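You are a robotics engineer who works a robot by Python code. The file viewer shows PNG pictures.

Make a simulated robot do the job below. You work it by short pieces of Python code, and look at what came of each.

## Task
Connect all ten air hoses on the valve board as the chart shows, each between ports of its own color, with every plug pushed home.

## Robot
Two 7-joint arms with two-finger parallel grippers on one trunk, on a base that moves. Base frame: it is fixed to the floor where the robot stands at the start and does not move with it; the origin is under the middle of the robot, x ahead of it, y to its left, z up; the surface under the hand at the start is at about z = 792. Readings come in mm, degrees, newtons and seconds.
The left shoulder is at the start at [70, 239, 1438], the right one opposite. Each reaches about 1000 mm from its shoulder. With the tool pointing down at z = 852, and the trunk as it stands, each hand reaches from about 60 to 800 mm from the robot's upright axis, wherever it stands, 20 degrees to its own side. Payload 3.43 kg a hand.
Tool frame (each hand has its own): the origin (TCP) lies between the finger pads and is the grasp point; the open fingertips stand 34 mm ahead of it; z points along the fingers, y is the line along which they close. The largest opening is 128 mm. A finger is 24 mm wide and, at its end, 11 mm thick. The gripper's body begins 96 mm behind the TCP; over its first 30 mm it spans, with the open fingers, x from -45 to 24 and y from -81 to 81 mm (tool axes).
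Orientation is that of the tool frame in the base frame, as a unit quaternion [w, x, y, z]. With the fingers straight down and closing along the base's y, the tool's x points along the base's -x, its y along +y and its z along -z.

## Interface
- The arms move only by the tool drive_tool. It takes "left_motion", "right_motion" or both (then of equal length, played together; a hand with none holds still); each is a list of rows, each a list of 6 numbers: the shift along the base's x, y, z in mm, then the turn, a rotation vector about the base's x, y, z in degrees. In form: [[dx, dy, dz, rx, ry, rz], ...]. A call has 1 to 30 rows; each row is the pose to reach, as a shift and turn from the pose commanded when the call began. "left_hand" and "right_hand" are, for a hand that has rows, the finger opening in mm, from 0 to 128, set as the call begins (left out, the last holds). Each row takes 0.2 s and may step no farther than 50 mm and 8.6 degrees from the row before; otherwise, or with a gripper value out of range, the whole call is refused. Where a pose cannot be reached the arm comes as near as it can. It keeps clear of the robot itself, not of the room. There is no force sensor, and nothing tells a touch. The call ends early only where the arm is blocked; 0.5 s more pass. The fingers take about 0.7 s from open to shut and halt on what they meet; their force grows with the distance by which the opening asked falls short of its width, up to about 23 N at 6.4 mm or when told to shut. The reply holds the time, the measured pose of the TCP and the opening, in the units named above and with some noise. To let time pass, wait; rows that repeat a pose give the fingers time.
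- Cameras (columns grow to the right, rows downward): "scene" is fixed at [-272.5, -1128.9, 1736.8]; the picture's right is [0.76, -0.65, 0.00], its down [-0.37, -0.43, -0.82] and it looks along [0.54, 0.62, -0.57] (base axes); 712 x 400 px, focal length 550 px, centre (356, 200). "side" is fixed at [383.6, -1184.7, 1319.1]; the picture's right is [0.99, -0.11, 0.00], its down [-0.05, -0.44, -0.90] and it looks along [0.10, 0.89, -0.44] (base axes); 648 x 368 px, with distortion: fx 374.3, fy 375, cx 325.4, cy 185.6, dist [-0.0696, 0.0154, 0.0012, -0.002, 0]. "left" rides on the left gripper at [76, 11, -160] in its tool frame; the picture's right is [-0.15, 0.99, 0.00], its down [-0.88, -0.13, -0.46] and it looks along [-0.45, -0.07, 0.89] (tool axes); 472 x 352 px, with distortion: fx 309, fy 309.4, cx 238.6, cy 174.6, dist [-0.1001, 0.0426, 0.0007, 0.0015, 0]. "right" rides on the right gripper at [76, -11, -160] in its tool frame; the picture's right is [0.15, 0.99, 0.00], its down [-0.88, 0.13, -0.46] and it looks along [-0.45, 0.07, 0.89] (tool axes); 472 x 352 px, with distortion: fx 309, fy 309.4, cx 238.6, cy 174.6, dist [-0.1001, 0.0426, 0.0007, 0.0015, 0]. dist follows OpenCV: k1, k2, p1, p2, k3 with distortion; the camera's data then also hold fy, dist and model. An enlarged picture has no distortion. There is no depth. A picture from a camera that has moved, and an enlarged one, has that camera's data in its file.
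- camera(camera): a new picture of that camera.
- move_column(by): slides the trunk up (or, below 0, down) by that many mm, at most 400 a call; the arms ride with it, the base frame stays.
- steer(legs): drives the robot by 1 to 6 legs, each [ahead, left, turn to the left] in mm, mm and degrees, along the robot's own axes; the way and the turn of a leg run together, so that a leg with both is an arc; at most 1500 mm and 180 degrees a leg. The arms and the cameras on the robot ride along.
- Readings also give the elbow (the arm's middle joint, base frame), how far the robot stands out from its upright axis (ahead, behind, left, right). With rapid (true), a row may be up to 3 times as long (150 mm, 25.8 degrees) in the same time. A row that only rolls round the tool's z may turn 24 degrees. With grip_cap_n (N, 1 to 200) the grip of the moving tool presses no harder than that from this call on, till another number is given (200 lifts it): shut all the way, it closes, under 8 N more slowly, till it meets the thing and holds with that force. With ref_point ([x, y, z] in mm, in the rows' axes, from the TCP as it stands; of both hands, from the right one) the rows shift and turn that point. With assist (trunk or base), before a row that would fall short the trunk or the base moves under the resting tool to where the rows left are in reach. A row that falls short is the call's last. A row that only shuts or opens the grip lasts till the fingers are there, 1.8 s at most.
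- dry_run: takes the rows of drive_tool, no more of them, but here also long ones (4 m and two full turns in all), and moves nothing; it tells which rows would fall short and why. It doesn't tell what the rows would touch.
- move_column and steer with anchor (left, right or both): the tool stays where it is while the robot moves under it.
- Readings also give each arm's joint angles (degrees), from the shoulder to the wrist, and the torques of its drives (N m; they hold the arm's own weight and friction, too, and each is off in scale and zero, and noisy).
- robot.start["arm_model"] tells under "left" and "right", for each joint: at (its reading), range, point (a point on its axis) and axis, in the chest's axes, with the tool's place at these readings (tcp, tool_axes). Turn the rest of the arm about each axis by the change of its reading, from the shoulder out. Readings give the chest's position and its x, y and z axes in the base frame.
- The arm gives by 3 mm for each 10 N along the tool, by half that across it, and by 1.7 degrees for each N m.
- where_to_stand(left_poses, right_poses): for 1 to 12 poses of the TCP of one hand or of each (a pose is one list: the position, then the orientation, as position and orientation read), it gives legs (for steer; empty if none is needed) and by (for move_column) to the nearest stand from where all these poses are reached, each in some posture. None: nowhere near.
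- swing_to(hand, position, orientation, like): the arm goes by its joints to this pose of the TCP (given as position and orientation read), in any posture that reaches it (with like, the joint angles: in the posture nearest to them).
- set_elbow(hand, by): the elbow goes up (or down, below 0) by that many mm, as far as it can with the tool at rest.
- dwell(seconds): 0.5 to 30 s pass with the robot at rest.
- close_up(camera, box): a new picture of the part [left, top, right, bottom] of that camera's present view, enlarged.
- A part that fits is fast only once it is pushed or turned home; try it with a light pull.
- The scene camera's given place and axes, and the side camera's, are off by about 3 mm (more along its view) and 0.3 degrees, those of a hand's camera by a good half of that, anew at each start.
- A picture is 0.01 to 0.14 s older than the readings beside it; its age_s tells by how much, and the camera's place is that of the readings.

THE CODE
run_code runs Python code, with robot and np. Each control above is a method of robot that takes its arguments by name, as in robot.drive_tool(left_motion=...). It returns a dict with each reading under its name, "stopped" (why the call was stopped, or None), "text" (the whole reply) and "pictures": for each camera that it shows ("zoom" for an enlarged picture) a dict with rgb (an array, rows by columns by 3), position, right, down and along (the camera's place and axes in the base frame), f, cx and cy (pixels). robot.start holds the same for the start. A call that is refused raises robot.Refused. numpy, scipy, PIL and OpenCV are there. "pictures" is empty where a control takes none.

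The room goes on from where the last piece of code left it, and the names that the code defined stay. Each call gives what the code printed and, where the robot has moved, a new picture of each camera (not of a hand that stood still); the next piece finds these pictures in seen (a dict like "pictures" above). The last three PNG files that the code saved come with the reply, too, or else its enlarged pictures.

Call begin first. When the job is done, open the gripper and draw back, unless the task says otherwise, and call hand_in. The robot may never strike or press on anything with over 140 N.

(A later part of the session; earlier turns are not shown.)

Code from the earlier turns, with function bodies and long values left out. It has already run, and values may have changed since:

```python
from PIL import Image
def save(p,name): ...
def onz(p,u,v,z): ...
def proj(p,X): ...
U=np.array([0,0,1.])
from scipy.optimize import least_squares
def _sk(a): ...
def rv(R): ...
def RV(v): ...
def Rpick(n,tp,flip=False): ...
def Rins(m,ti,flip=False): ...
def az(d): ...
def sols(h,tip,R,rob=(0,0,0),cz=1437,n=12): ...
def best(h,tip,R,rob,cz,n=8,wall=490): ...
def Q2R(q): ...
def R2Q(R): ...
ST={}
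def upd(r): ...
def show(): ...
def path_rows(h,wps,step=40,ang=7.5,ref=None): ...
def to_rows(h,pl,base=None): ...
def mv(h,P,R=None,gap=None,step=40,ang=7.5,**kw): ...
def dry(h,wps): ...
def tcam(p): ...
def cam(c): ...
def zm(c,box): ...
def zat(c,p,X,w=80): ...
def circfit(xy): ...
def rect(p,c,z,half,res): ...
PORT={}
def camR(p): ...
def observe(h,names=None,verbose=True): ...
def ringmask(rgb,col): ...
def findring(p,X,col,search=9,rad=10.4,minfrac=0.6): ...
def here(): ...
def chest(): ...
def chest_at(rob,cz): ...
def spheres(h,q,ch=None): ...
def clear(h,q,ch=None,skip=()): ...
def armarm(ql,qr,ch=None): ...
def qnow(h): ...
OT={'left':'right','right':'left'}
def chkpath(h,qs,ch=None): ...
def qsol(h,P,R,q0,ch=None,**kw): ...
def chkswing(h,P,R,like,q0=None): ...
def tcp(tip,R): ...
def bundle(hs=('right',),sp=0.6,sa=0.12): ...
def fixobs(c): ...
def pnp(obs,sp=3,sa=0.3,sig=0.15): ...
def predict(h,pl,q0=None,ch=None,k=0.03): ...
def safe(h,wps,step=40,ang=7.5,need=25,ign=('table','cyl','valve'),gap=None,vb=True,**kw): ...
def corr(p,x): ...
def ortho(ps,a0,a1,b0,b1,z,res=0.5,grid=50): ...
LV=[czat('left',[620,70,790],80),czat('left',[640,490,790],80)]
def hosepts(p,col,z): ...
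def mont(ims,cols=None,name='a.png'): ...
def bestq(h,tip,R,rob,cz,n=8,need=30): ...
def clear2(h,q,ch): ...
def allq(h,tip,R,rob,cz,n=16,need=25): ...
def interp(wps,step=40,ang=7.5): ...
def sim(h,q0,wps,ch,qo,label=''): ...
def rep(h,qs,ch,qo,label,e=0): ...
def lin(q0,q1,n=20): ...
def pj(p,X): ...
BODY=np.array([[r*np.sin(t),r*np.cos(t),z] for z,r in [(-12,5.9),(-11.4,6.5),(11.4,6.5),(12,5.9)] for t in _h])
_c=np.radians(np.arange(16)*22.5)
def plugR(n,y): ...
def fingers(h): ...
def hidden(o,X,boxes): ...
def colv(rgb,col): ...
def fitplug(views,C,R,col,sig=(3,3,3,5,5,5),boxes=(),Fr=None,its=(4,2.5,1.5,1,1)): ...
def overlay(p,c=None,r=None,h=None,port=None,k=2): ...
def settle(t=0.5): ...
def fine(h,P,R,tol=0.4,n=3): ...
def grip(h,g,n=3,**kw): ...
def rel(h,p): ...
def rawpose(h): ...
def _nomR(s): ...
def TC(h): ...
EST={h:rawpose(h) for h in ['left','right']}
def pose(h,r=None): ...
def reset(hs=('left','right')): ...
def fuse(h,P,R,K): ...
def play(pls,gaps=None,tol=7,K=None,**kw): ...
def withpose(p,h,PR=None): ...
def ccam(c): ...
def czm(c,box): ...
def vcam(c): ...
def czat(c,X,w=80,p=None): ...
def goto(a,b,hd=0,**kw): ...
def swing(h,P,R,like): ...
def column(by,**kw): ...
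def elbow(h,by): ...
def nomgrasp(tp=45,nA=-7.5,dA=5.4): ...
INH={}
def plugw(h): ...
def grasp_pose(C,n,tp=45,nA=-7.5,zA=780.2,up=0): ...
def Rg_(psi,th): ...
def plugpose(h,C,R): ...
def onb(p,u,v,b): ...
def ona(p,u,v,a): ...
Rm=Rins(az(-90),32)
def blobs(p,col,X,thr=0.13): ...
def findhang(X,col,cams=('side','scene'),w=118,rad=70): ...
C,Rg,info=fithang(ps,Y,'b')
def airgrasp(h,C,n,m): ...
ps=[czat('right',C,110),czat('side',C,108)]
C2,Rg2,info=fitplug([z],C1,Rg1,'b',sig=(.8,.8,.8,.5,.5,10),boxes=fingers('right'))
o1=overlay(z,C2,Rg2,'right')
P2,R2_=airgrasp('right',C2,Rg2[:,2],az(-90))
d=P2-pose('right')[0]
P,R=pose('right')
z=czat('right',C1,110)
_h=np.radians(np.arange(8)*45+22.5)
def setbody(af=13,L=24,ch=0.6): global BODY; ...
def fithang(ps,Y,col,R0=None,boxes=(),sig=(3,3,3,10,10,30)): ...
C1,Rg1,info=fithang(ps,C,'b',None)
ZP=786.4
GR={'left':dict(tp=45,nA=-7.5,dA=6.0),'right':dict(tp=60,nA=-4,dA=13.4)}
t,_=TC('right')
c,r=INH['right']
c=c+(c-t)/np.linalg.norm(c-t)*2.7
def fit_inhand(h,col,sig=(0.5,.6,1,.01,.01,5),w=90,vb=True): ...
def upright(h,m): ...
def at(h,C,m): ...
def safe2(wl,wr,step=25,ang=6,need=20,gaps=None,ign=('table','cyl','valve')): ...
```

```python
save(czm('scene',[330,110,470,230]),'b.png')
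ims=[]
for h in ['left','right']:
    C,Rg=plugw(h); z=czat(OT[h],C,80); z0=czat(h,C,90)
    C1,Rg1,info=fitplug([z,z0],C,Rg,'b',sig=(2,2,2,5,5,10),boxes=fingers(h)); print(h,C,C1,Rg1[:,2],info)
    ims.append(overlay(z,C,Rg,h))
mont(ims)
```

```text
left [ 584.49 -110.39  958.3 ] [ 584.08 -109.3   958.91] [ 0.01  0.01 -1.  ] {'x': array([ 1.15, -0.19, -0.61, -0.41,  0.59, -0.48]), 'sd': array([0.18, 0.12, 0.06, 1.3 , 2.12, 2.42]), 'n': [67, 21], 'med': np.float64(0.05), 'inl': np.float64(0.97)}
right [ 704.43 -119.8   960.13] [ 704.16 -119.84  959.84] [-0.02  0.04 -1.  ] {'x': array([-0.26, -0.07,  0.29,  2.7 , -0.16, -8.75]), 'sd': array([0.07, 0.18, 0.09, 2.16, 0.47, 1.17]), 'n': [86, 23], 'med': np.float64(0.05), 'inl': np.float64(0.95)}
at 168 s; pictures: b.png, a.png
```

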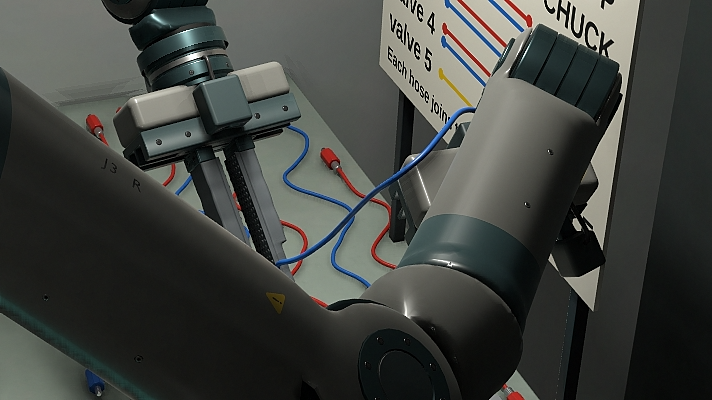

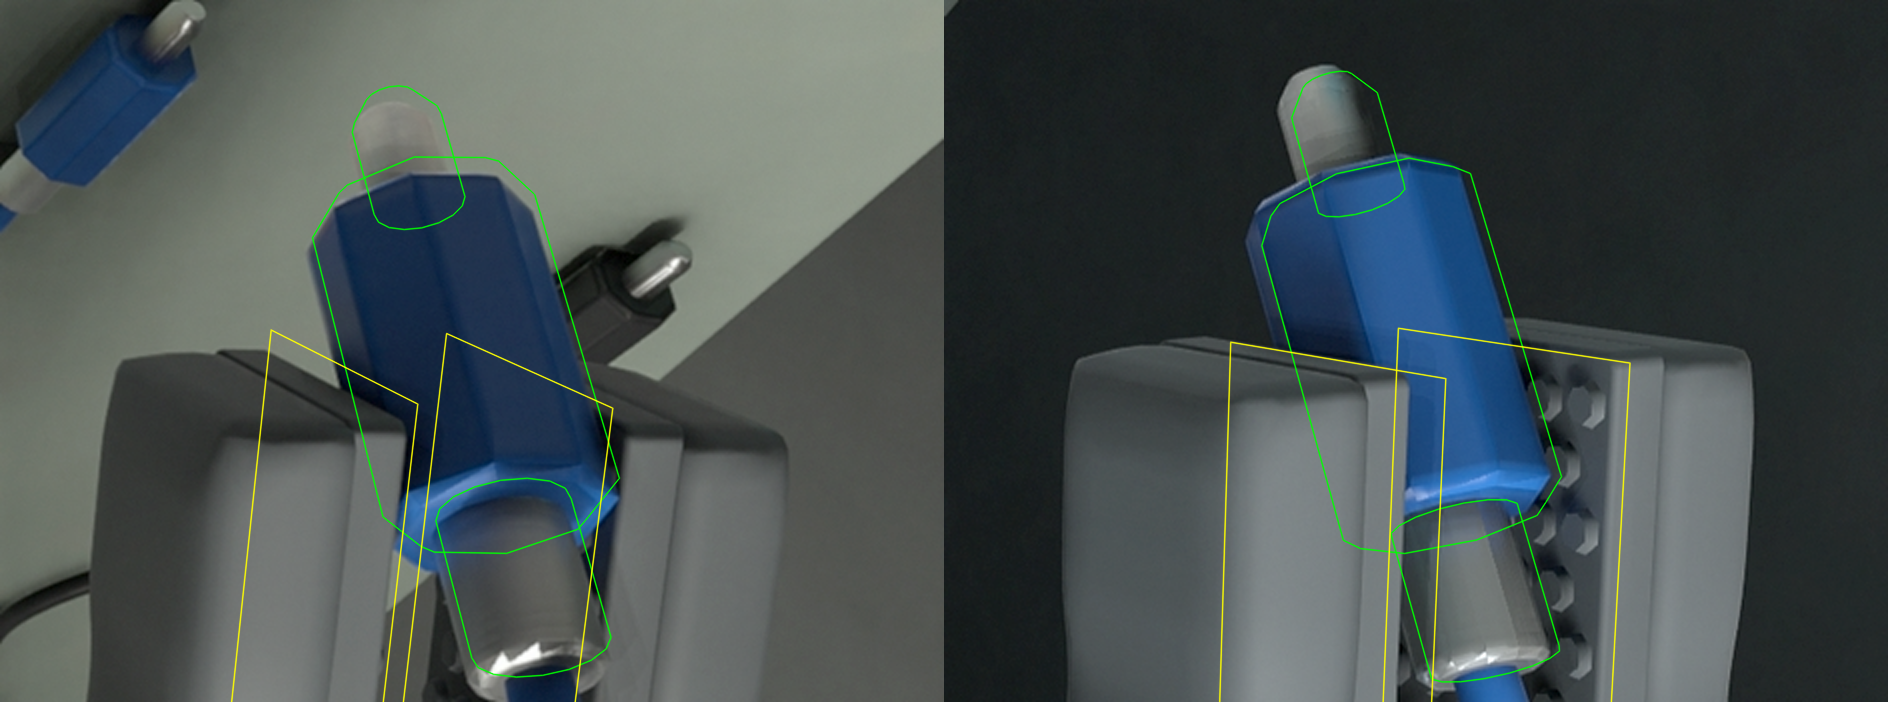

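```python
USED=set()
def locate(h,first=None,nmax=5,vb=True,sp=1.0):
    p=vcam(h); cand=[]
    for n,X in PORT.items():
        d=X-p['position']
        if n in USED or d@p['along']<80 or -d[2]/np.linalg.norm(d)<0.2: continue
        u,v=proj(p,X)[0]
        if not(20<u<452 and 14<v<235): continue
        if hidden(p['position'],X+np.array([[0,0,0],[8,0,0],[-8,0,0],[0,8,0],[0,-8,0]]),[(a,b,lo-[0,0,0],hi+[0,0,0]) for a,b,lo,hi in fingers(h)]).sum()>1: continue
        cand.append((0 if n==first else np.linalg.norm(d),n))
    obs=[];zs=[];z0=None
    for _,n in sorted(cand)[:nmax+3]:
        if len(obs)>=nmax: break
        X=PORT[n]; z=None
        for zz in zs:
            a,b=pj(zz,X)[0]
            if 70<a<402 and 55<b<296: z=zz
        if z is None: z=czat(h,X,110); zs.append(z)
        f=findring(z,X,n[-1],search=8,rad=10.3,minfrac=0.6)
        if f is None: continue
        d=camR(z).T@(f[0]-z['position']); obs.append((n,d[:2]/d[2]))
    if not obs: print('no rings'); return None
    Rc=camR(p); P,R=pose(h)
    def res(x):
        Rr=RV(x[3:]); o=P+x[:3]+Rr@(p['position']-P); e=[]
        for n,xy in obs:
            d=(Rr@Rc).T@(PORT[n]-o); e.append((d[:2]/d[2]-xy)*d[2]/(0.06 if n==first else 0.1))
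        return np.r_[np.concatenate(e),x[:3]/sp,x[3:]/0.1]
    s=least_squares(res,np.zeros(6),loss='soft_l1',f_scale=2); x=s.x; sd=np.sqrt(np.diag(np.linalg.inv(s.jac.T@s.jac)))
    EST[h]=(P+x[:3],RV(x[3:])@R)
    if vb: print('locate',h,[o[0] for o in obs],'d',x.round(2),'sd',sd[:3].round(2),'res',(np.abs(res(x)[:-6]).max()*.1).round(2))
    return x
def nose(h): C,Rg=plugw(h); return C+21*Rg[:,2]
ok=safe2([at('left',PORT['Cb']+[0,30,80],100),at('left',PORT['Cb']+[0,0,33],100)],[at('right',PORT['1b']+[0,10,80],-90),at('right',PORT['1b']+[0,0,33],-90)],step=20); settle(1)
locate('left','Cb'); locate('right','1b')
print(nose('left')-PORT['Cb'],nose('right')-PORT['1b'])
mont([overlay(czat(h,nose(h),110),*plugw(h),h,PORT[n]) for h,n in [('left','Cb'),('right','1b')]])
```

```text
{'Rchart': 23, 'Rpost1': 38, 'arm': 75} [ 34.  23. -74.  94.  54. -41. -21.] [ 41.  24. -56.  76.  71. -69. -57.]
locate left ['Cb', 'Cr', '1b', '2b', 'Sr'] d [ 0.41  0.22 -0.66 -0.04  0.05 -0.05] sd [0.09 0.1  0.08] res 0.05
locate right ['1b', '2b', '2r', '1r', 'Cb'] d [-0.27  0.77 -0.48  0.06 -0.05 -0.02] sd [0.09 0.14 0.15] res 0.04
[-0.87  0.66 12.42] [-0.14  0.85 11.46]
at 173 s; pictures: scene, right, left, side, a.png
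```

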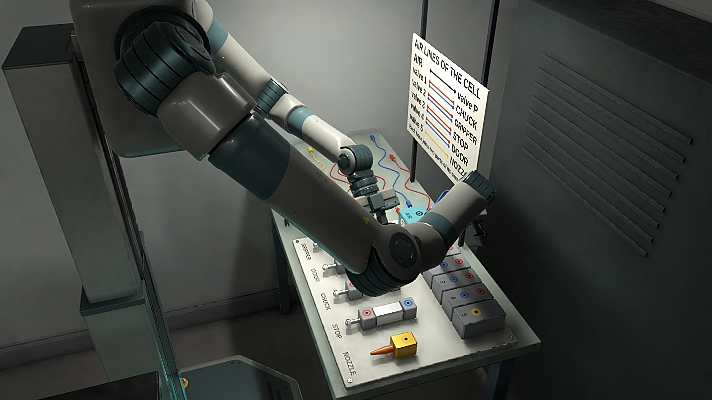

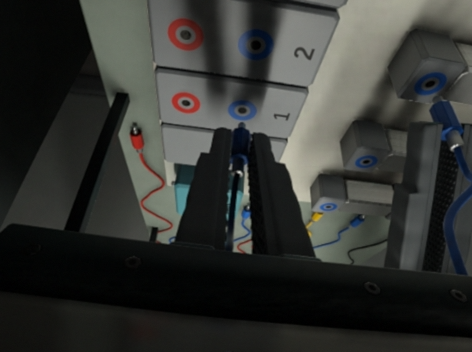

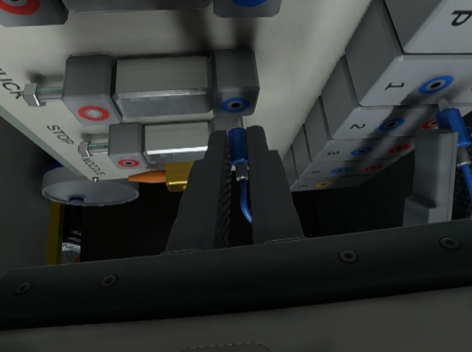

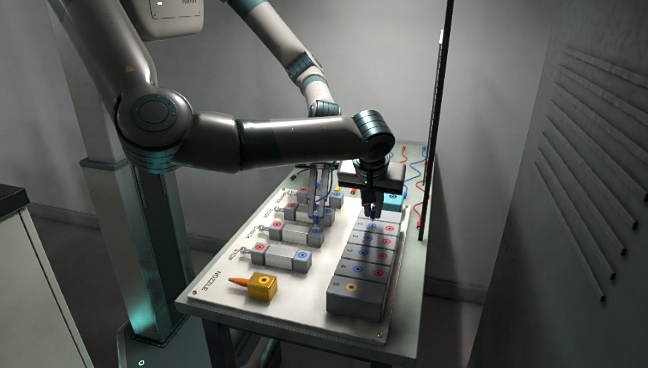

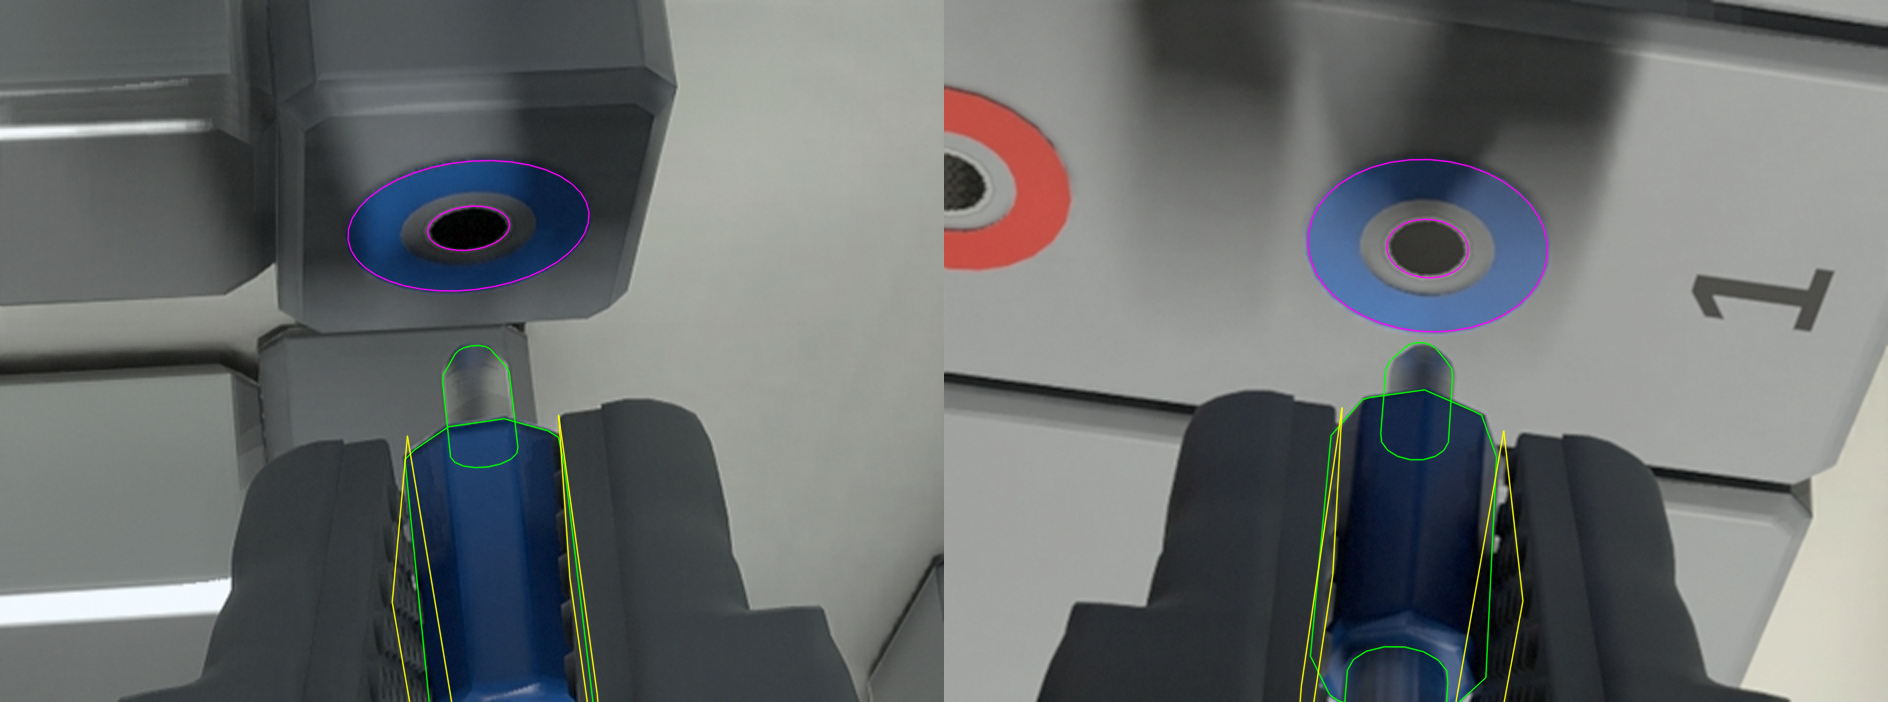

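```python
def nudge(h,d,n=1,hold=1):
    P,R=pose(h); d=np.array(d,float); return play({h:[(P+d*(i+1)/n,R) for i in range(n)]+[(P+d,R)]*hold},K=0)
def tonose(h,port,dz,n=2): nudge(h,PORT[port]+[0,0,dz]-nose(h),n); settle()
h='left';pt='Cb'
tonose(h,pt,4); locate(h,pt); print(nose(h)-PORT[pt], ST[h+'_joint torques'])
USED.add(pt); ims=[]
tonose(h,pt,-3,3); locate(h); print(nose(h)-PORT[pt], ST[h+'_joint torques']); ims.append(overlay(czat(h,PORT[pt]+[0,0,8],90),*plugw(h),h,PORT[pt],k=1))
for d in [-3,-3,-2]:
    nudge(h,[0,0,d],2); settle(); locate(h); print(nose(h)-PORT[pt], ST[h+'_joint torques']); ims.append(overlay(czat(h,PORT[pt]+[0,0,8],90),*plugw(h),h,PORT[pt],k=1))
mont(ims); save(czat('side',PORT[pt],108),'b.png')
```

```text
locate left ['Cb', 'Cr', '1b', '2b', '3b'] d [ 0.06 -0.34 -0.43  0.03 -0.    0.01] sd [0.08 0.12 0.08] res 0.05
[ 0.07 -0.32  3.56] [16.8, 1.13, 5.93, 6.18, 0.05, 0.67, 0.11]
locate left ['Cr', '1b', '2b', '3b', 'Sr'] d [ 0.06 -0.14  1.47 -0.17  0.   -0.03] sd [0.14 0.09 0.09] res 0.08
[ 0.04 -0.28 -1.45] [14.8, 0.75, 4.45, 5.22, -0.28, 0.22, 0.09]
locate left ['Db', 'Cr', '1b', '2b', '3b'] d [-0.03  0.15  1.27 -0.16 -0.05 -0.03] sd [0.07 0.1  0.08] res 0.1
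[ 0.04 -0.25 -3.11] [13.71, 2.18, 4.02, 2.82, -0.32, 0.01, -0.05]
locate left ['Db', 'Cr', '1b', '2b', '2r'] d [-0.02  0.17  1.81 -0.16 -0.04  0.03] sd [0.07 0.11 0.09] res 0.26
[ 0.06 -0.2  -4.22] [12.6, 2.95, 2.97, 3.09, -0.51, -0.53, 0.15]
locate left ['Db', 'Cr', '1b', '2b', '2r'] d [-0.    0.08  1.29 -0.11 -0.02 -0.  ] sd [0.08 0.11 0.09] res 0.27
[ 0.07 -0.21 -4.88] [12.78, 3.39, 2.43, 0.85, -0.49, -0.92, 0.21]
at 179 s; pictures: scene, left, side, a.png, b.png
```

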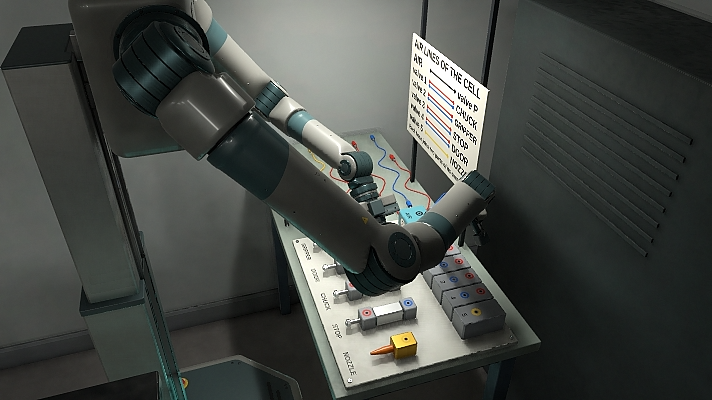

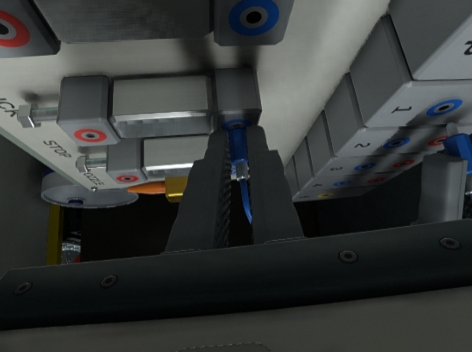

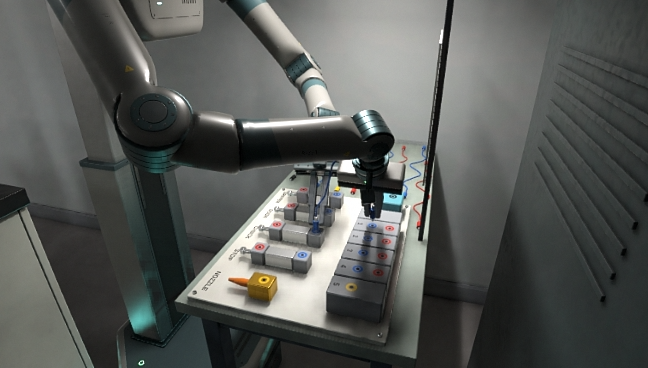

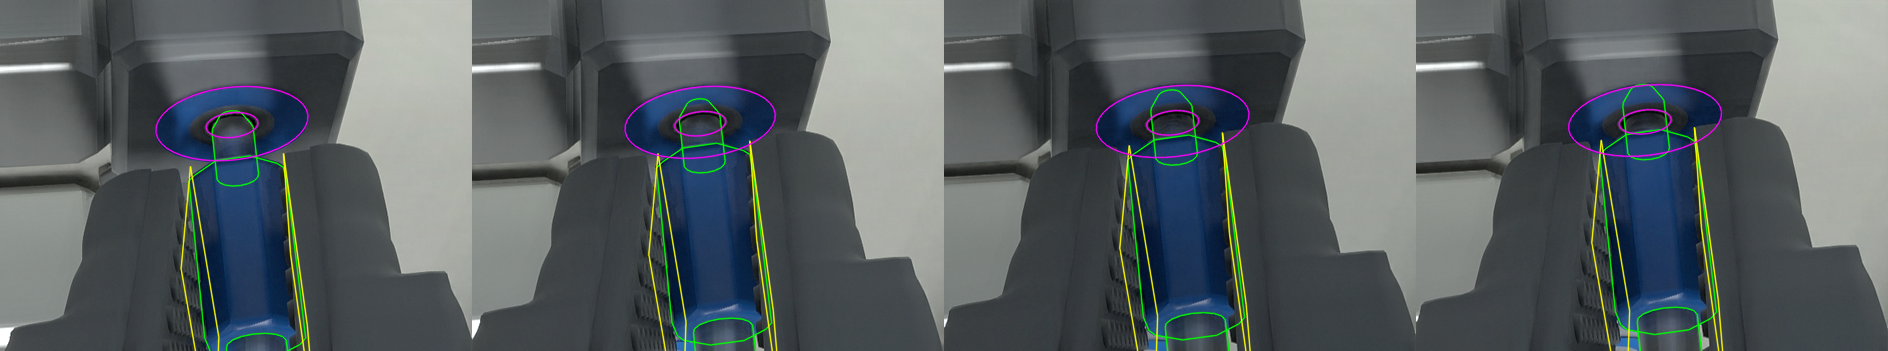

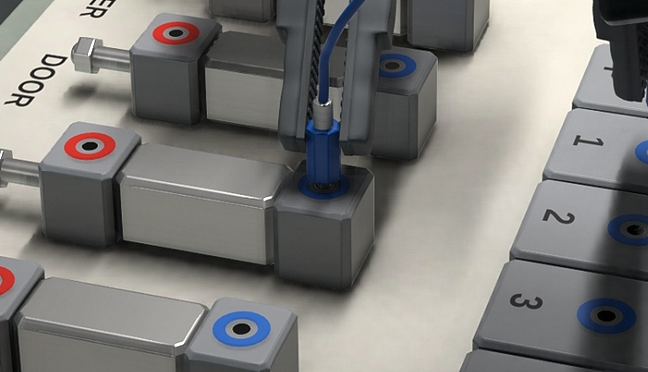

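```python
ims=[]
for d in [-2.5,-2.5,-2.5]:
    nudge(h,[0,0,d],2); settle(); locate(h,sp=3); print(nose(h)-PORT[pt], ST[h+'_joint torques']); ims.append(overlay(czat(h,PORT[pt]+[0,0,12],90),*plugw(h),h,PORT[pt],k=1))
    if (nose(h)-PORT[pt])[2]<-8.5: break
mont(ims); z=czat('side',PORT[pt],108); save(z,'c.png'); Image.fromarray(overlay(z,*plugw(h),None,PORT[pt],k=3)[200:800,700:1300]).save('b.png')
```

```text
locate left ['Db', 'Cr', '1b', '2b', 'Sr'] d [ 0.04 -0.12 -1.6   0.    0.02 -0.06] sd [0.07 0.08 0.07] res 0.04
[ 0.07 -0.33 -8.98] [13.25, 2.9, 3.35, 3.06, -0.6, -0.58, 0.02]
at 180 s; pictures: scene, left, side, a.png, c.png, b.png
```

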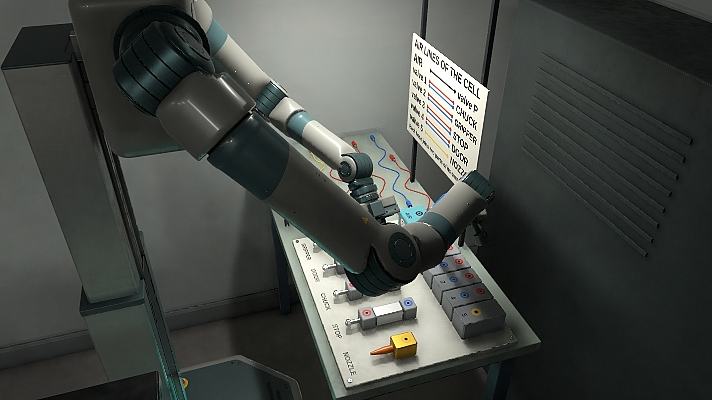

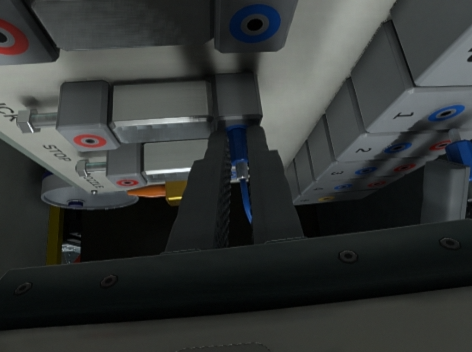

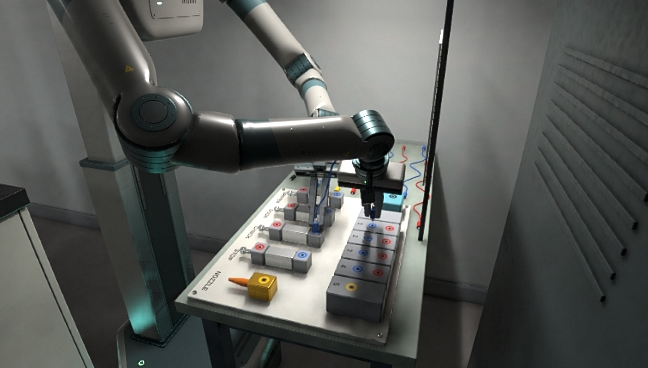

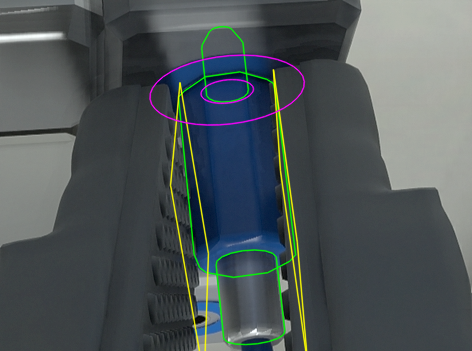

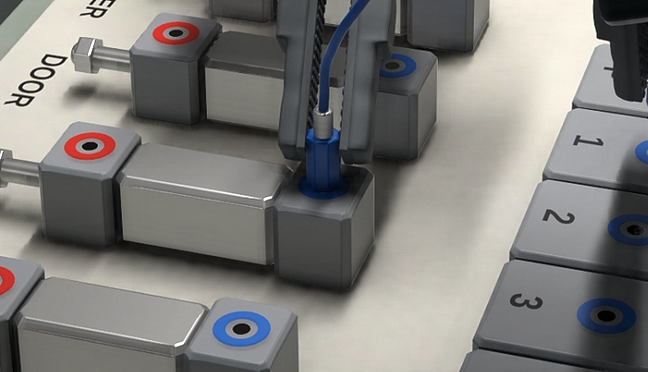

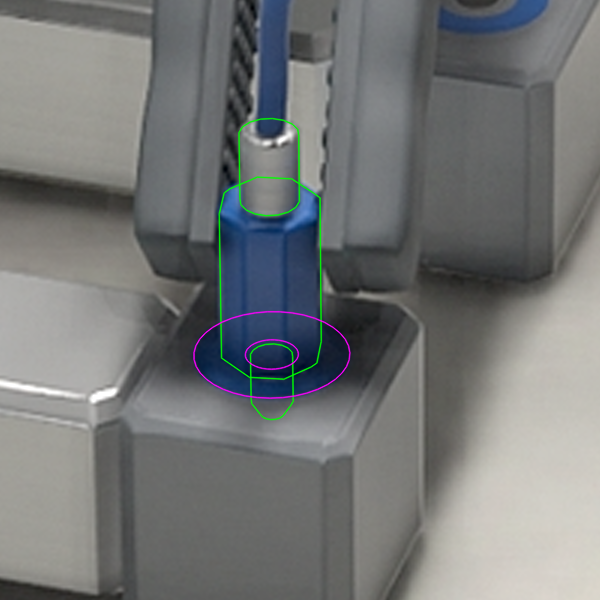

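```python
nudge(h,[0,0,-3],2); settle(); locate(h,sp=3); print(nose(h)-PORT[pt], ST[h+'_joint torques'])
nudge(h,[0,0,7],3); settle(); locate(h,sp=5); print(nose(h)-PORT[pt], ST[h+'_joint torques'])
nudge(h,[0,0,4],2); settle(); locate(h,sp=3); print(nose(h)-PORT[pt], ST[h+'_joint torques'])
o1=overlay(czat(h,PORT[pt]+[0,0,12],90),*plugw(h),h,PORT[pt],k=1)
nudge(h,[0,0,-4],2); settle(); locate(h,sp=3); print(nose(h)-PORT[pt], ST[h+'_joint torques'])
mont([o1])
```

```text
locate left ['Db', 'Cr', '1b', '2b', '2r'] d [-0.04  0.17  2.67 -0.12 -0.09  0.  ] sd [0.07 0.11 0.08] res 0.28
[ 0.1  -0.25 -9.25] [12.35, 3.4, 2.73, 0.98, -0.74, -0.97, 0.04]
OFF left [-0.3 -0.6 -8.1] 0.6 t: 182.4
left_position: [453.9, -418.3, 861.7]
left_orientation: [0.239, 0.722, 0.577, -0.298]
left_
no rings
[ 0.1  -0.25 -2.25] [16.27, 0.81, 6.44, 5.98, -0.03, 0.62, 0.09]
OFF left [  0.   -0.3 -10.4] 1.2 t: 183.6
left_position: [454.3, -418.2, 863.4]
left_orientation: [0.236, 0.723, 0.578, -0.294]
left_
no rings
[ 0.1  -0.25  1.75] [21.01, -1.19, 8.91, 9.67, 0.34, 2.12, 0.09]
no rings
[ 0.1  -0.25 -2.25] [18.08, -0.38, 7.93, 6.06, 0.0, 1.58, 0.06]
at 185 s; pictures: scene, side, a.png
```

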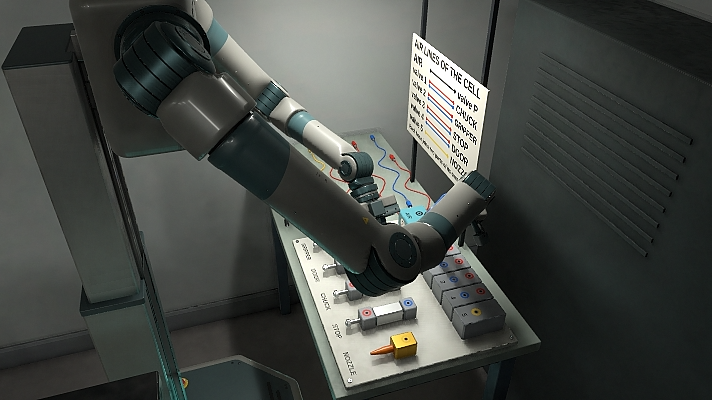

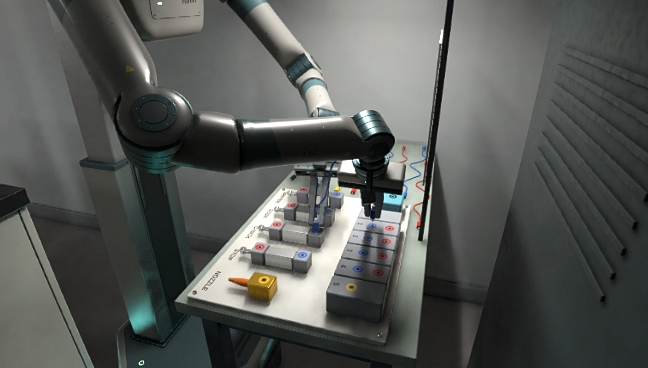

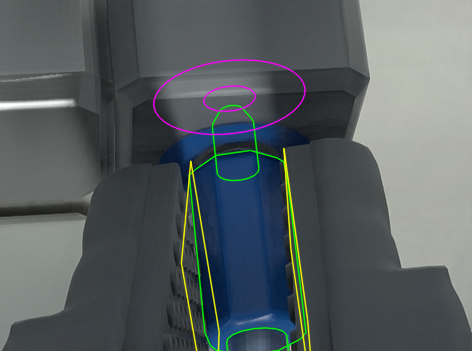

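```python
def seed(h):
    EST[h]=(rawpose(h)[0],RV(np.degrees(rv(rawpose(h)[1]@EST[h][1].T))*0.7)@EST[h][1])
def nudge(h,d,n=1,hold=1):
    P,R=pose(h); d=np.array(d,float); return play({h:[(P+d*(i+1)/n,R) for i in range(n)]+[(P+d,R)]*hold},K=0,tol=30)
def release(h,back=60,gap=24):
    grip(h,gap,3); settle(); reset([h]); P,R=pose(h)
    mv(h,P-R[:,2]*back,R,step=15)
def insert(h,pt,push=7):
    locate(h,pt); tonose(h,pt,4); locate(h,pt); e=nose(h)-PORT[pt]
    if np.abs(e[:2]).max()>0.4: tonose(h,pt,4,1); locate(h,pt,vb=False); e=nose(h)-PORT[pt]
    print('above',e.round(2)); t0=np.array(ST[h+'_joint torques']); USED.add(pt)
    def meas(lbl):
        settle(); seed(h); locate(h,sp=1.5,vb=False,nmax=3); x=nose(h)-PORT[pt]; print(lbl,'cmd',round(cz,1),'nose',x.round(2),'dtq',(np.array(ST[h+'_joint torques'])-t0).round(1)); return x[2]
    cz=-4.0; nudge(h,[-e[0],-e[1],cz-e[2]],4); z=meas('in')
    if z>-0.9: print('NOT IN'); return False
    d=-(9+push)-cz; cz+=d; nudge(h,[0,0,d],6); z=meas('push')
    for i in range(2):
        if z<-8.6: break
        cz-=2.5; nudge(h,[0,0,-2.5],2); z=meas('more')
    ims=[overlay(czat(h,PORT[pt]+[0,0,12],90),*plugw(h),h,PORT[pt],k=1)]
    if z>-8.6: print('NOT HOME'); mont(ims,name='i.png'); return False
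    d=-5-cz; cz=-5; nudge(h,[0,0,d],4); z2=meas('pull')
    ims.append(overlay(czat(h,PORT[pt]+[0,0,12],90),*plugw(h),h,PORT[pt],k=1)); mont(ims,name='i.png')
    nudge(h,[0,0,-4],2); seed(h)
    return z2<-7.3
release('left',80); settle()
ok=insert('right','1b'); print(ok)
save(czm('side',[270,110,440,260]),'b.png')
```

```text
locate right ['1b', '2b', '2r', '1r', 'Db'] d [-0.28  0.43 -0.42  0.02 -0.01  0.01] sd [0.08 0.16 0.2 ] res 0.04
locate right ['1b', '2b', '2r', '1r', 'Db'] d [ 0.62 -0.45  0.1   0.03  0.06  0.02] sd [0.08 0.16 0.2 ] res 0.03
above [-0.3   0.28  3.86]
in cmd -4.0 nose [ 0.27 -0.37 -1.87] dtq [-1.4  1.  -1.5 -0.8 -0.6 -0.4 -0.1]
push cmd -16.0 nose [ 0.26 -0.21 -9.24] dtq [-4.8  2.  -3.9 -3.7 -1.9 -0.4 -0.1]
pull cmd -5 nose [ 0.2  -0.03 -9.3 ] dtq [ 2.3  0.9  1.1  2.1  0.8 -0.5 -0.1]
True
at 197 s; pictures: scene, right, left, side, i.png, b.png
```

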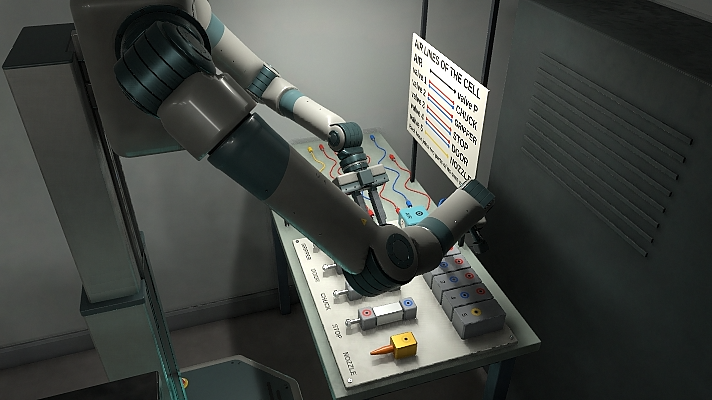

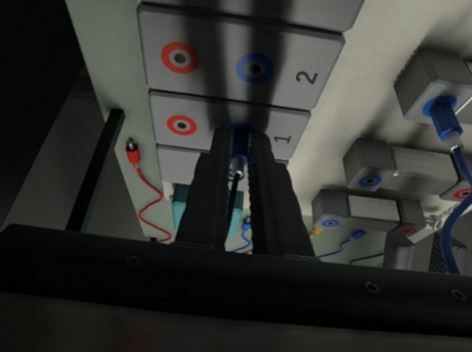

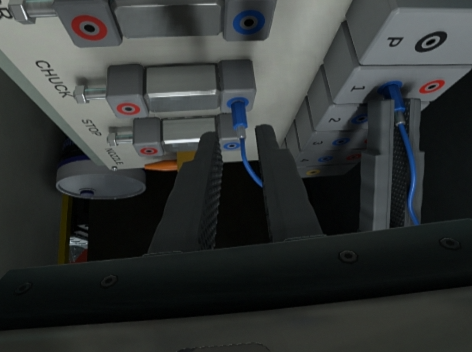

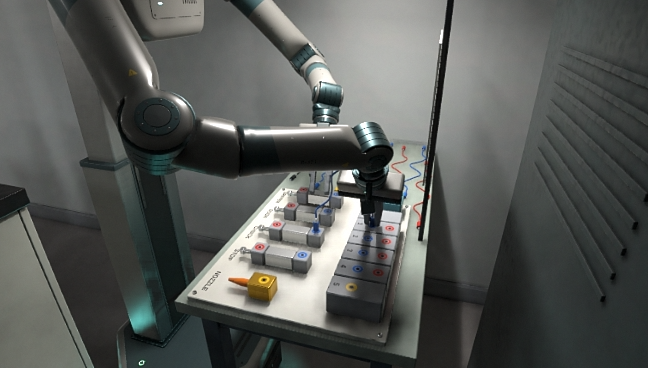

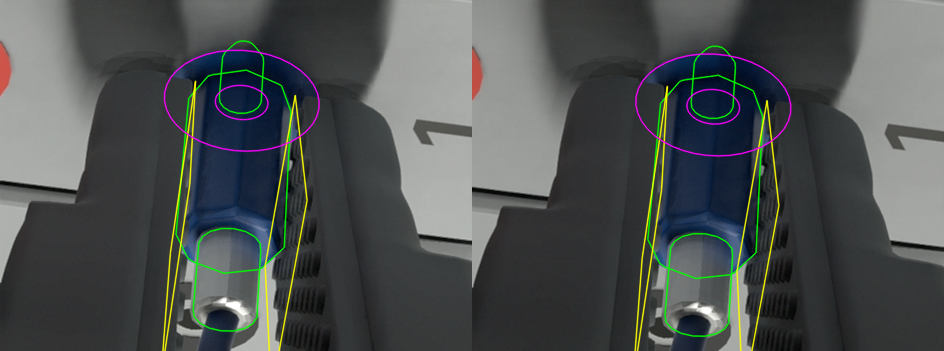

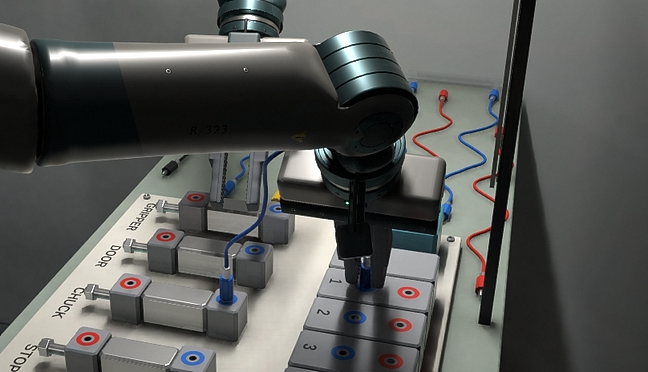

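```python
release('right',80)
PARKR=(tcp([600,-430,1130],Rm),Rm)
Rl=Rins(az(100),45)
safe2([(tcp([590,-40,980],Rl),Rl),(tcp([560,30,1020],Rl),Rl)],[(pose('right')[0]+[0,-90,60],Rm),PARKR],gaps={'right':100}); settle(2)
mont([czm('side',[250,90,450,290]),czm('scene',[300,130,520,330])]); save(czm('left',[60,0,440,280]),'b.png')
```

```text
{'Lwall': 20} [ 39.  62. -67. 120.  86. -42. -38.] [ 40.  64. -38. 112.  98. -82. -52.]
at 208 s; pictures: scene, right, left, side, a.png, b.png
```

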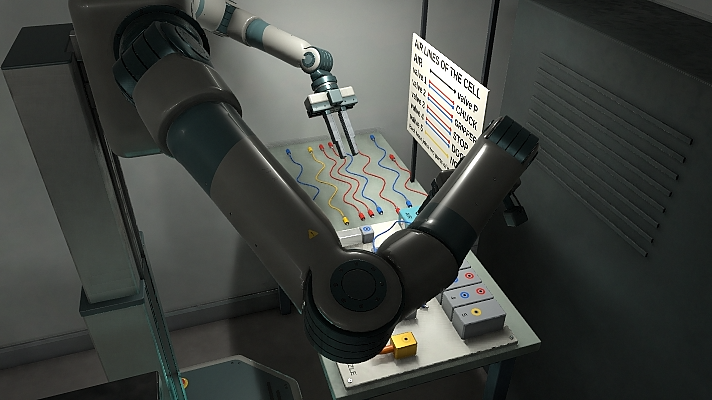

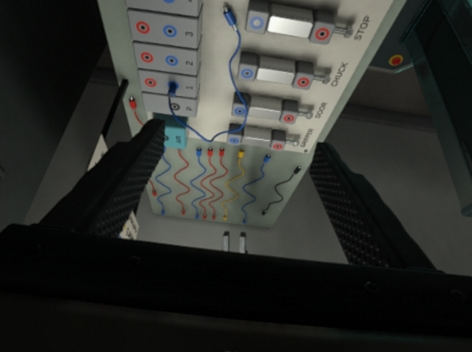

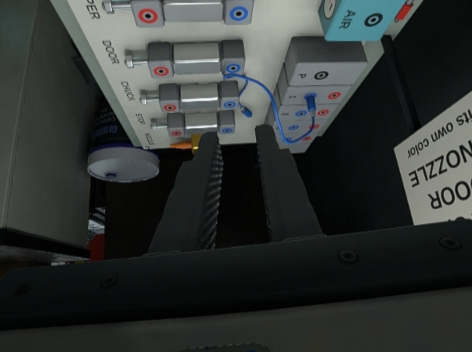

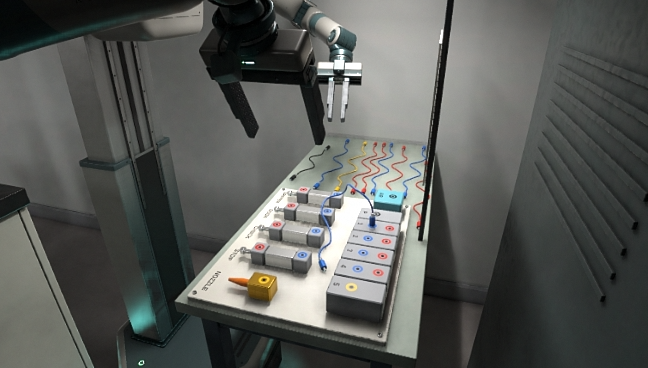

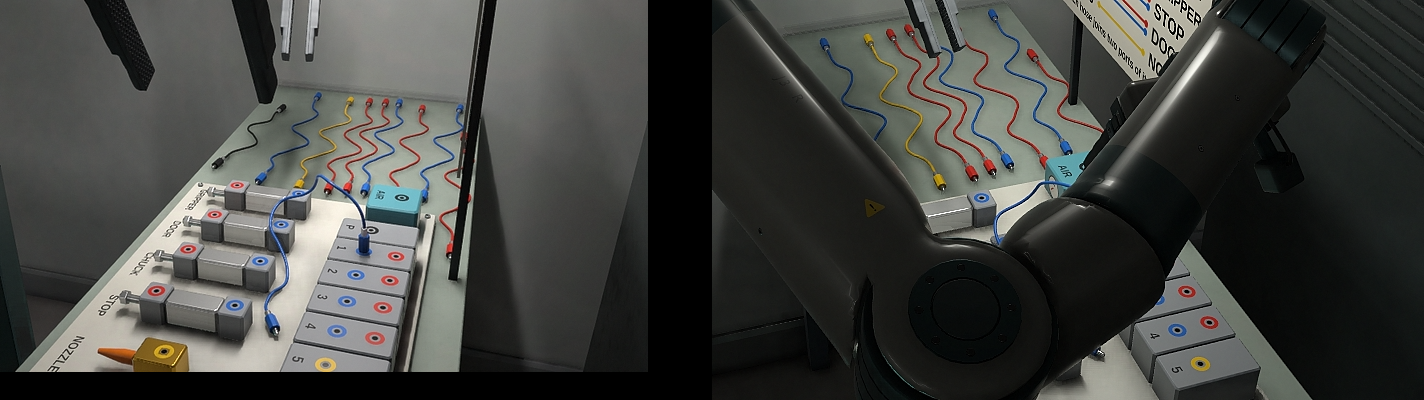

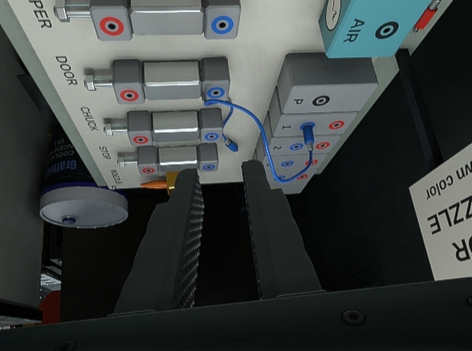

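```python
USED.discard('Cb')
Y,e,ps=findhang([635,-335,798.4],'b',cams=('side','right'),w=100,rad=50); print(Y,e)
C,Rg,info=fitplug(ps,Y,plugR([0.3,-0.95,0],[1,0.3,0]),'b',sig=(2,3,3,20,8,15),its=(4,3,2,1.5,1,1)); print(C,Rg[:,2],Rg[:,0],info)
mont([overlay(p,C,Rg,k=1) for p in ps])
s1=czat('side',[680,-190,880],200); s2=czat('right',[680,-190,880],200); mont([s1,s2],name='b.png')
```

```text
[ 625.5  -320.29  803.52] 0.3096257527322066
[ 625.73 -321.05  804.89] [ 0.35 -0.84  0.41] [ 0.56 -0.16 -0.81] {'x': array([ -1.37,  -0.01,   0.8 , -10.81, -22.32,  27.74]), 'sd': array([0.2 , 0.05, 0.18, 0.3 , 0.46, 0.65]), 'n': [99, 121], 'med': np.float64(0.32), 'inl': np.float64(0.47)}
at 208 s; pictures: a.png, b.png
```

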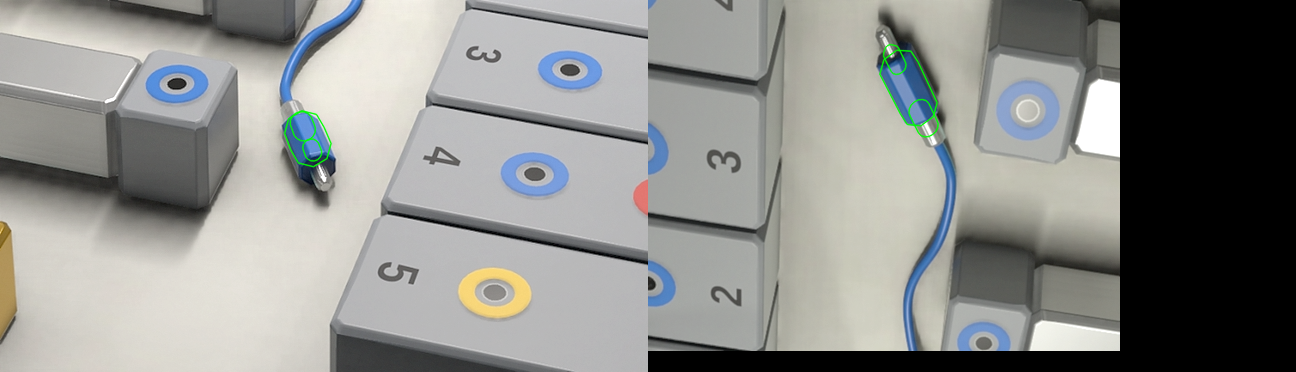

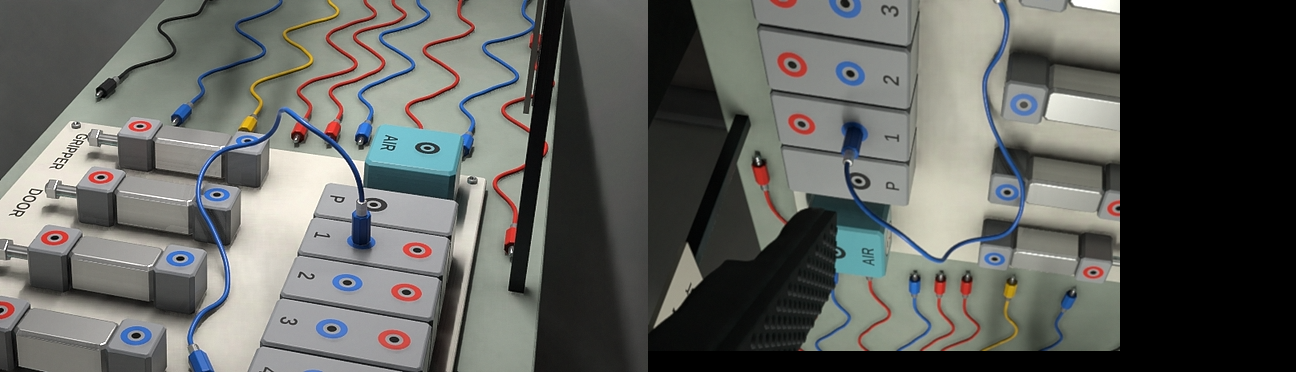

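```python
def fitflat(ps,C,n,col,z=ZP,boxes=(),sxy=4,syaw=10):
    C=np.array([C[0],C[1],z]); n=np.array([n[0],n[1],0.]); R0=plugR(n,np.cross(n,U))
    return fitplug(ps,C,R0,col,sig=(0.01,sxy,sxy,syaw,.01,.01),boxes=boxes)
Y2=onz(ps[1],*blobs(ps[1],'b',Y)[0][0],798.4); print(Y2)
for p in ps:
    C,Rg,info=fitflat([p],Y2,[0.42,-0.9],'b',798.4); print(C,Rg[:,2],info)
mont([overlay(p,C,Rg,k=1) for p in ps])
P,R=grasp_pose(C,Rg[:,2],zA=792.3)
ch=chest()
Rl2=Rg_(-100,45)
q=sim('left',qnow('left'),[(tcp([600,-60,1050],Rg_(160,-25)),Rg_(160,-25)),(tcp([600,-200,1050],Rl2),Rl2),(P+[0,0,150],R),(P,R)],ch,qnow('right'))
Ri2=Rg_(170,-45)
q=sim('left',q,[(P+[0,0,100],R),(plugpose('left',PORT['Cb']+[0,-20,90],Ri2),Ri2),(plugpose('left',PORT['Cb']+[0,0,12],Ri2),Ri2)],ch,qnow('right'))
```

```text
[ 625.86 -316.91  798.4 ]
[ 625.17 -318.04  798.4 ] [ 0.52 -0.85  0.  ] {'x': array([-0.  ,  1.1 ,  0.73,  6.36,  0.  ,  0.  ]), 'sd': array([0.01, 0.05, 0.09, 0.35, 0.01, 0.01]), 'n': [116], 'med': np.float64(0.15), 'inl': np.float64(0.7)}
[ 626.41 -318.67  798.4 ] [ 0.52 -0.85  0.  ] {'x': array([-0.  ,  0.24,  1.83,  6.59,  0.  ,  0.  ]), 'sd': array([0.01, 0.05, 0.07, 0.4 , 0.01, 0.01]), 'n': [130], 'med': np.float64(0.21), 'inl': np.float64(0.55)}
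 left [  9.  -7. -35.  76.  21. -48. 148.] err 0.0 marg 6.0 minJ6 42.0 {'wall': 20, 'table': 15, 'cyl': -13, 'valve': 39}
 left [ 36.   7. -98.  94. -11. -82.  91.] err 0.0 marg 14.0 minJ6 48.0 {'table': 15, 'cyl': -13, 'valve': 39}
at 208 s; pictures: a.png
```

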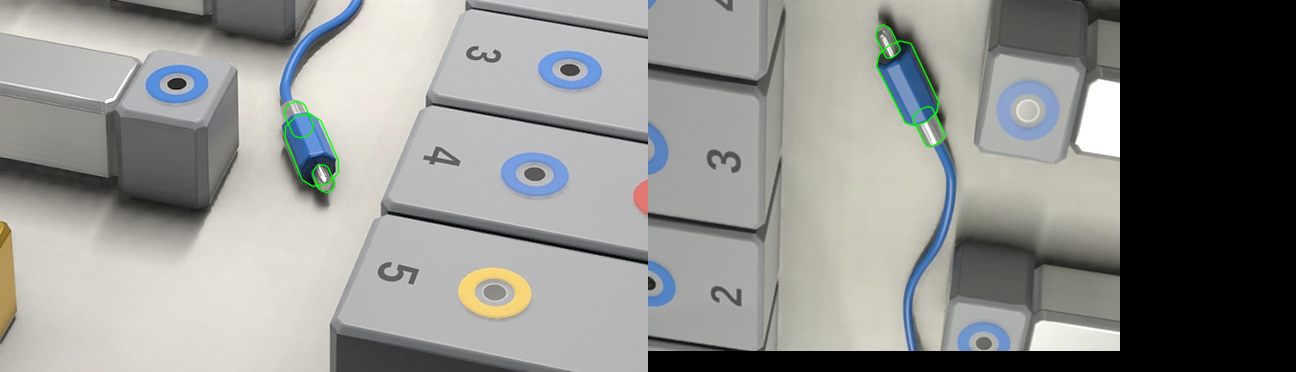

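```python
im,_=ortho([s2,ps[1]],540,700,-380,-200,827.5,0.2,20); Image.fromarray(im).save('a.png')
def fingerpts(P,R,gap):
    out=[]
    for z in np.arange(34,-97,-3):
        t=11 if z>12 else min(16+(12-z)*0.08,23)
        for x in np.linspace(-12,12,7):
            for s in (1,-1):
                for y in (gap/2,gap/2+t/2,gap/2+t): out.append([x,s*y,z])
    return P+np.array(out)@R.T
def bdist(X,lo,hi): 
    d=np.maximum(np.array(lo)-X,X-np.array(hi)); return np.where((d>0).any(1),np.linalg.norm(np.maximum(d,0),axis=1),d.max(1)).min()
for yaw in [-59,-64,-68,-72]:
    P,R=grasp_pose([626.2,-318.5,798.4],az(yaw),zA=792.3); X=fingerpts(P,R,19)
    print(yaw,[bdist(X,[567,PORT[k][1]-17.5,792],[600,PORT[k][1]+17.5,828]).round(1) for k in ['Sb','Cb']])
```

```text
-59 [np.float64(-2.7), np.float64(18.2)]
-64 [np.float64(-2.5), np.float64(19.2)]
-68 [np.float64(-1.5), np.float64(20.6)]
-72 [np.float64(-0.5), np.float64(19.1)]
at 208 s; pictures: a.png
```

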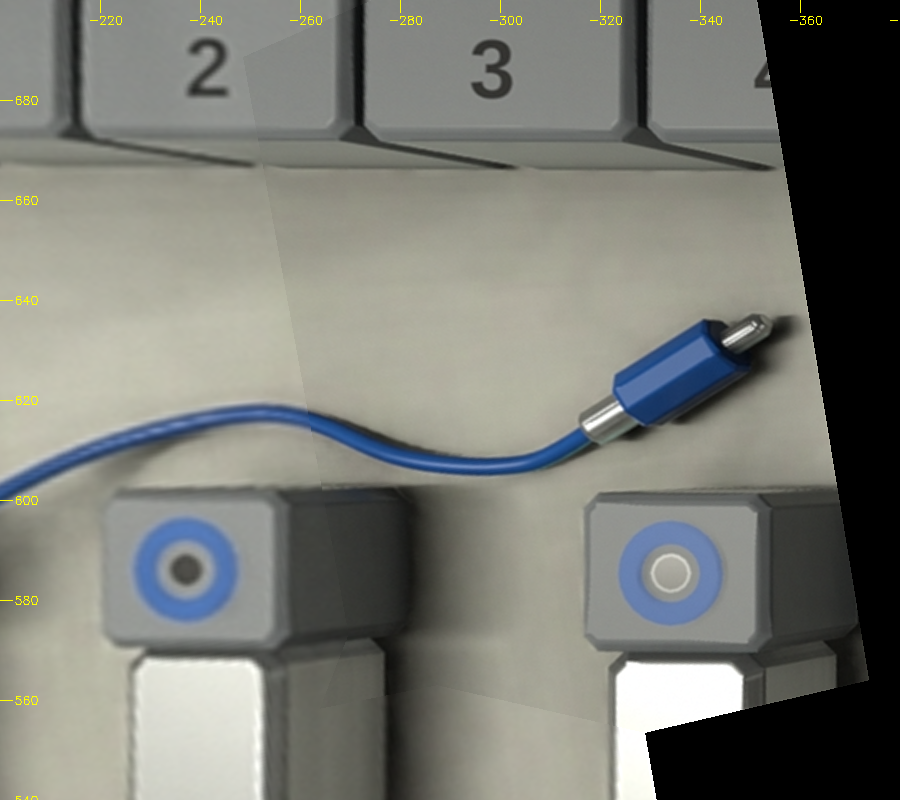

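```python
def Apose(Apt,psi,tp):
    R=Rg_(psi,tp); return np.array(Apt,float)-R@[-12,0,34],R
P,R=Apose([606,-287,793.5],-90,28)
ok=safe('left',[(tcp([600,-60,1080],Rg_(150,-30)),Rg_(150,-30)),(tcp([610,-200,1080],Rg_(-120,30)),Rg_(-120,30)),(P+[0,-30,200],R)],gap=17,need=15)
if ok: ok=safe('left',[(P+[0,-20,100],R),(P+[0,0,45],R)],step=20)
settle(); locate('left'); show()
save(overlay(czat('left',[610,-295,800],160),None,None,'left'),'a.png') if False else Image.fromarray(overlay(czat('left',[610,-295,800],160),None,None,'left')).save('a.png')
```

```text
left pred [ 45.   3. -63.  93.  52. -82. 162.] got [ 42.   1. -59.  93.  50. -86. 158.] {'wall': 25, 'chart': 74, 'post1': 80, 'arm': 112} el [ 460.   91. 1138.]
left pred [ 33.   3. -60.  79.  46. -70. 145.] got [ 34.   4. -62.  79.  46. -69. 146.] {'table': 64, 'cyl': 15, 'valve': 62, 'arm': 96} el [ 411.  112. 1096.]
locate left ['Sb', '2b', '3b', 'Cr', '4b'] d [-1.2   0.05  0.06 -0.   -0.    0.14] sd [0.11 0.09 0.09] res 0.04
left tcp [ 604.4 -281.9  874.6] tip [ 604.4 -297.9  844.6] z [ 0.   -0.47 -0.88] x [ 0.   -0.88  0.47] gap 16.8 q [ 34.   4. -62.  79.  46. -69. 146.] el [ 411.  112. 1096.]
right tcp [ 600.8 -447.5 1157.7] tip [ 600.7 -429.5 1128.8] z [-0.    0.53 -0.85] x [-0.01 -0.85 -0.53] gap 99.7 q [ 40.  64. -38. 112.  98. -82. -52.] el [ 313. -746. 1304.]
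robot [  87.7 -133.6] -0.1 chest z 1445.4 t 216.8
at 217 s; pictures: scene, left, side, a.png
```

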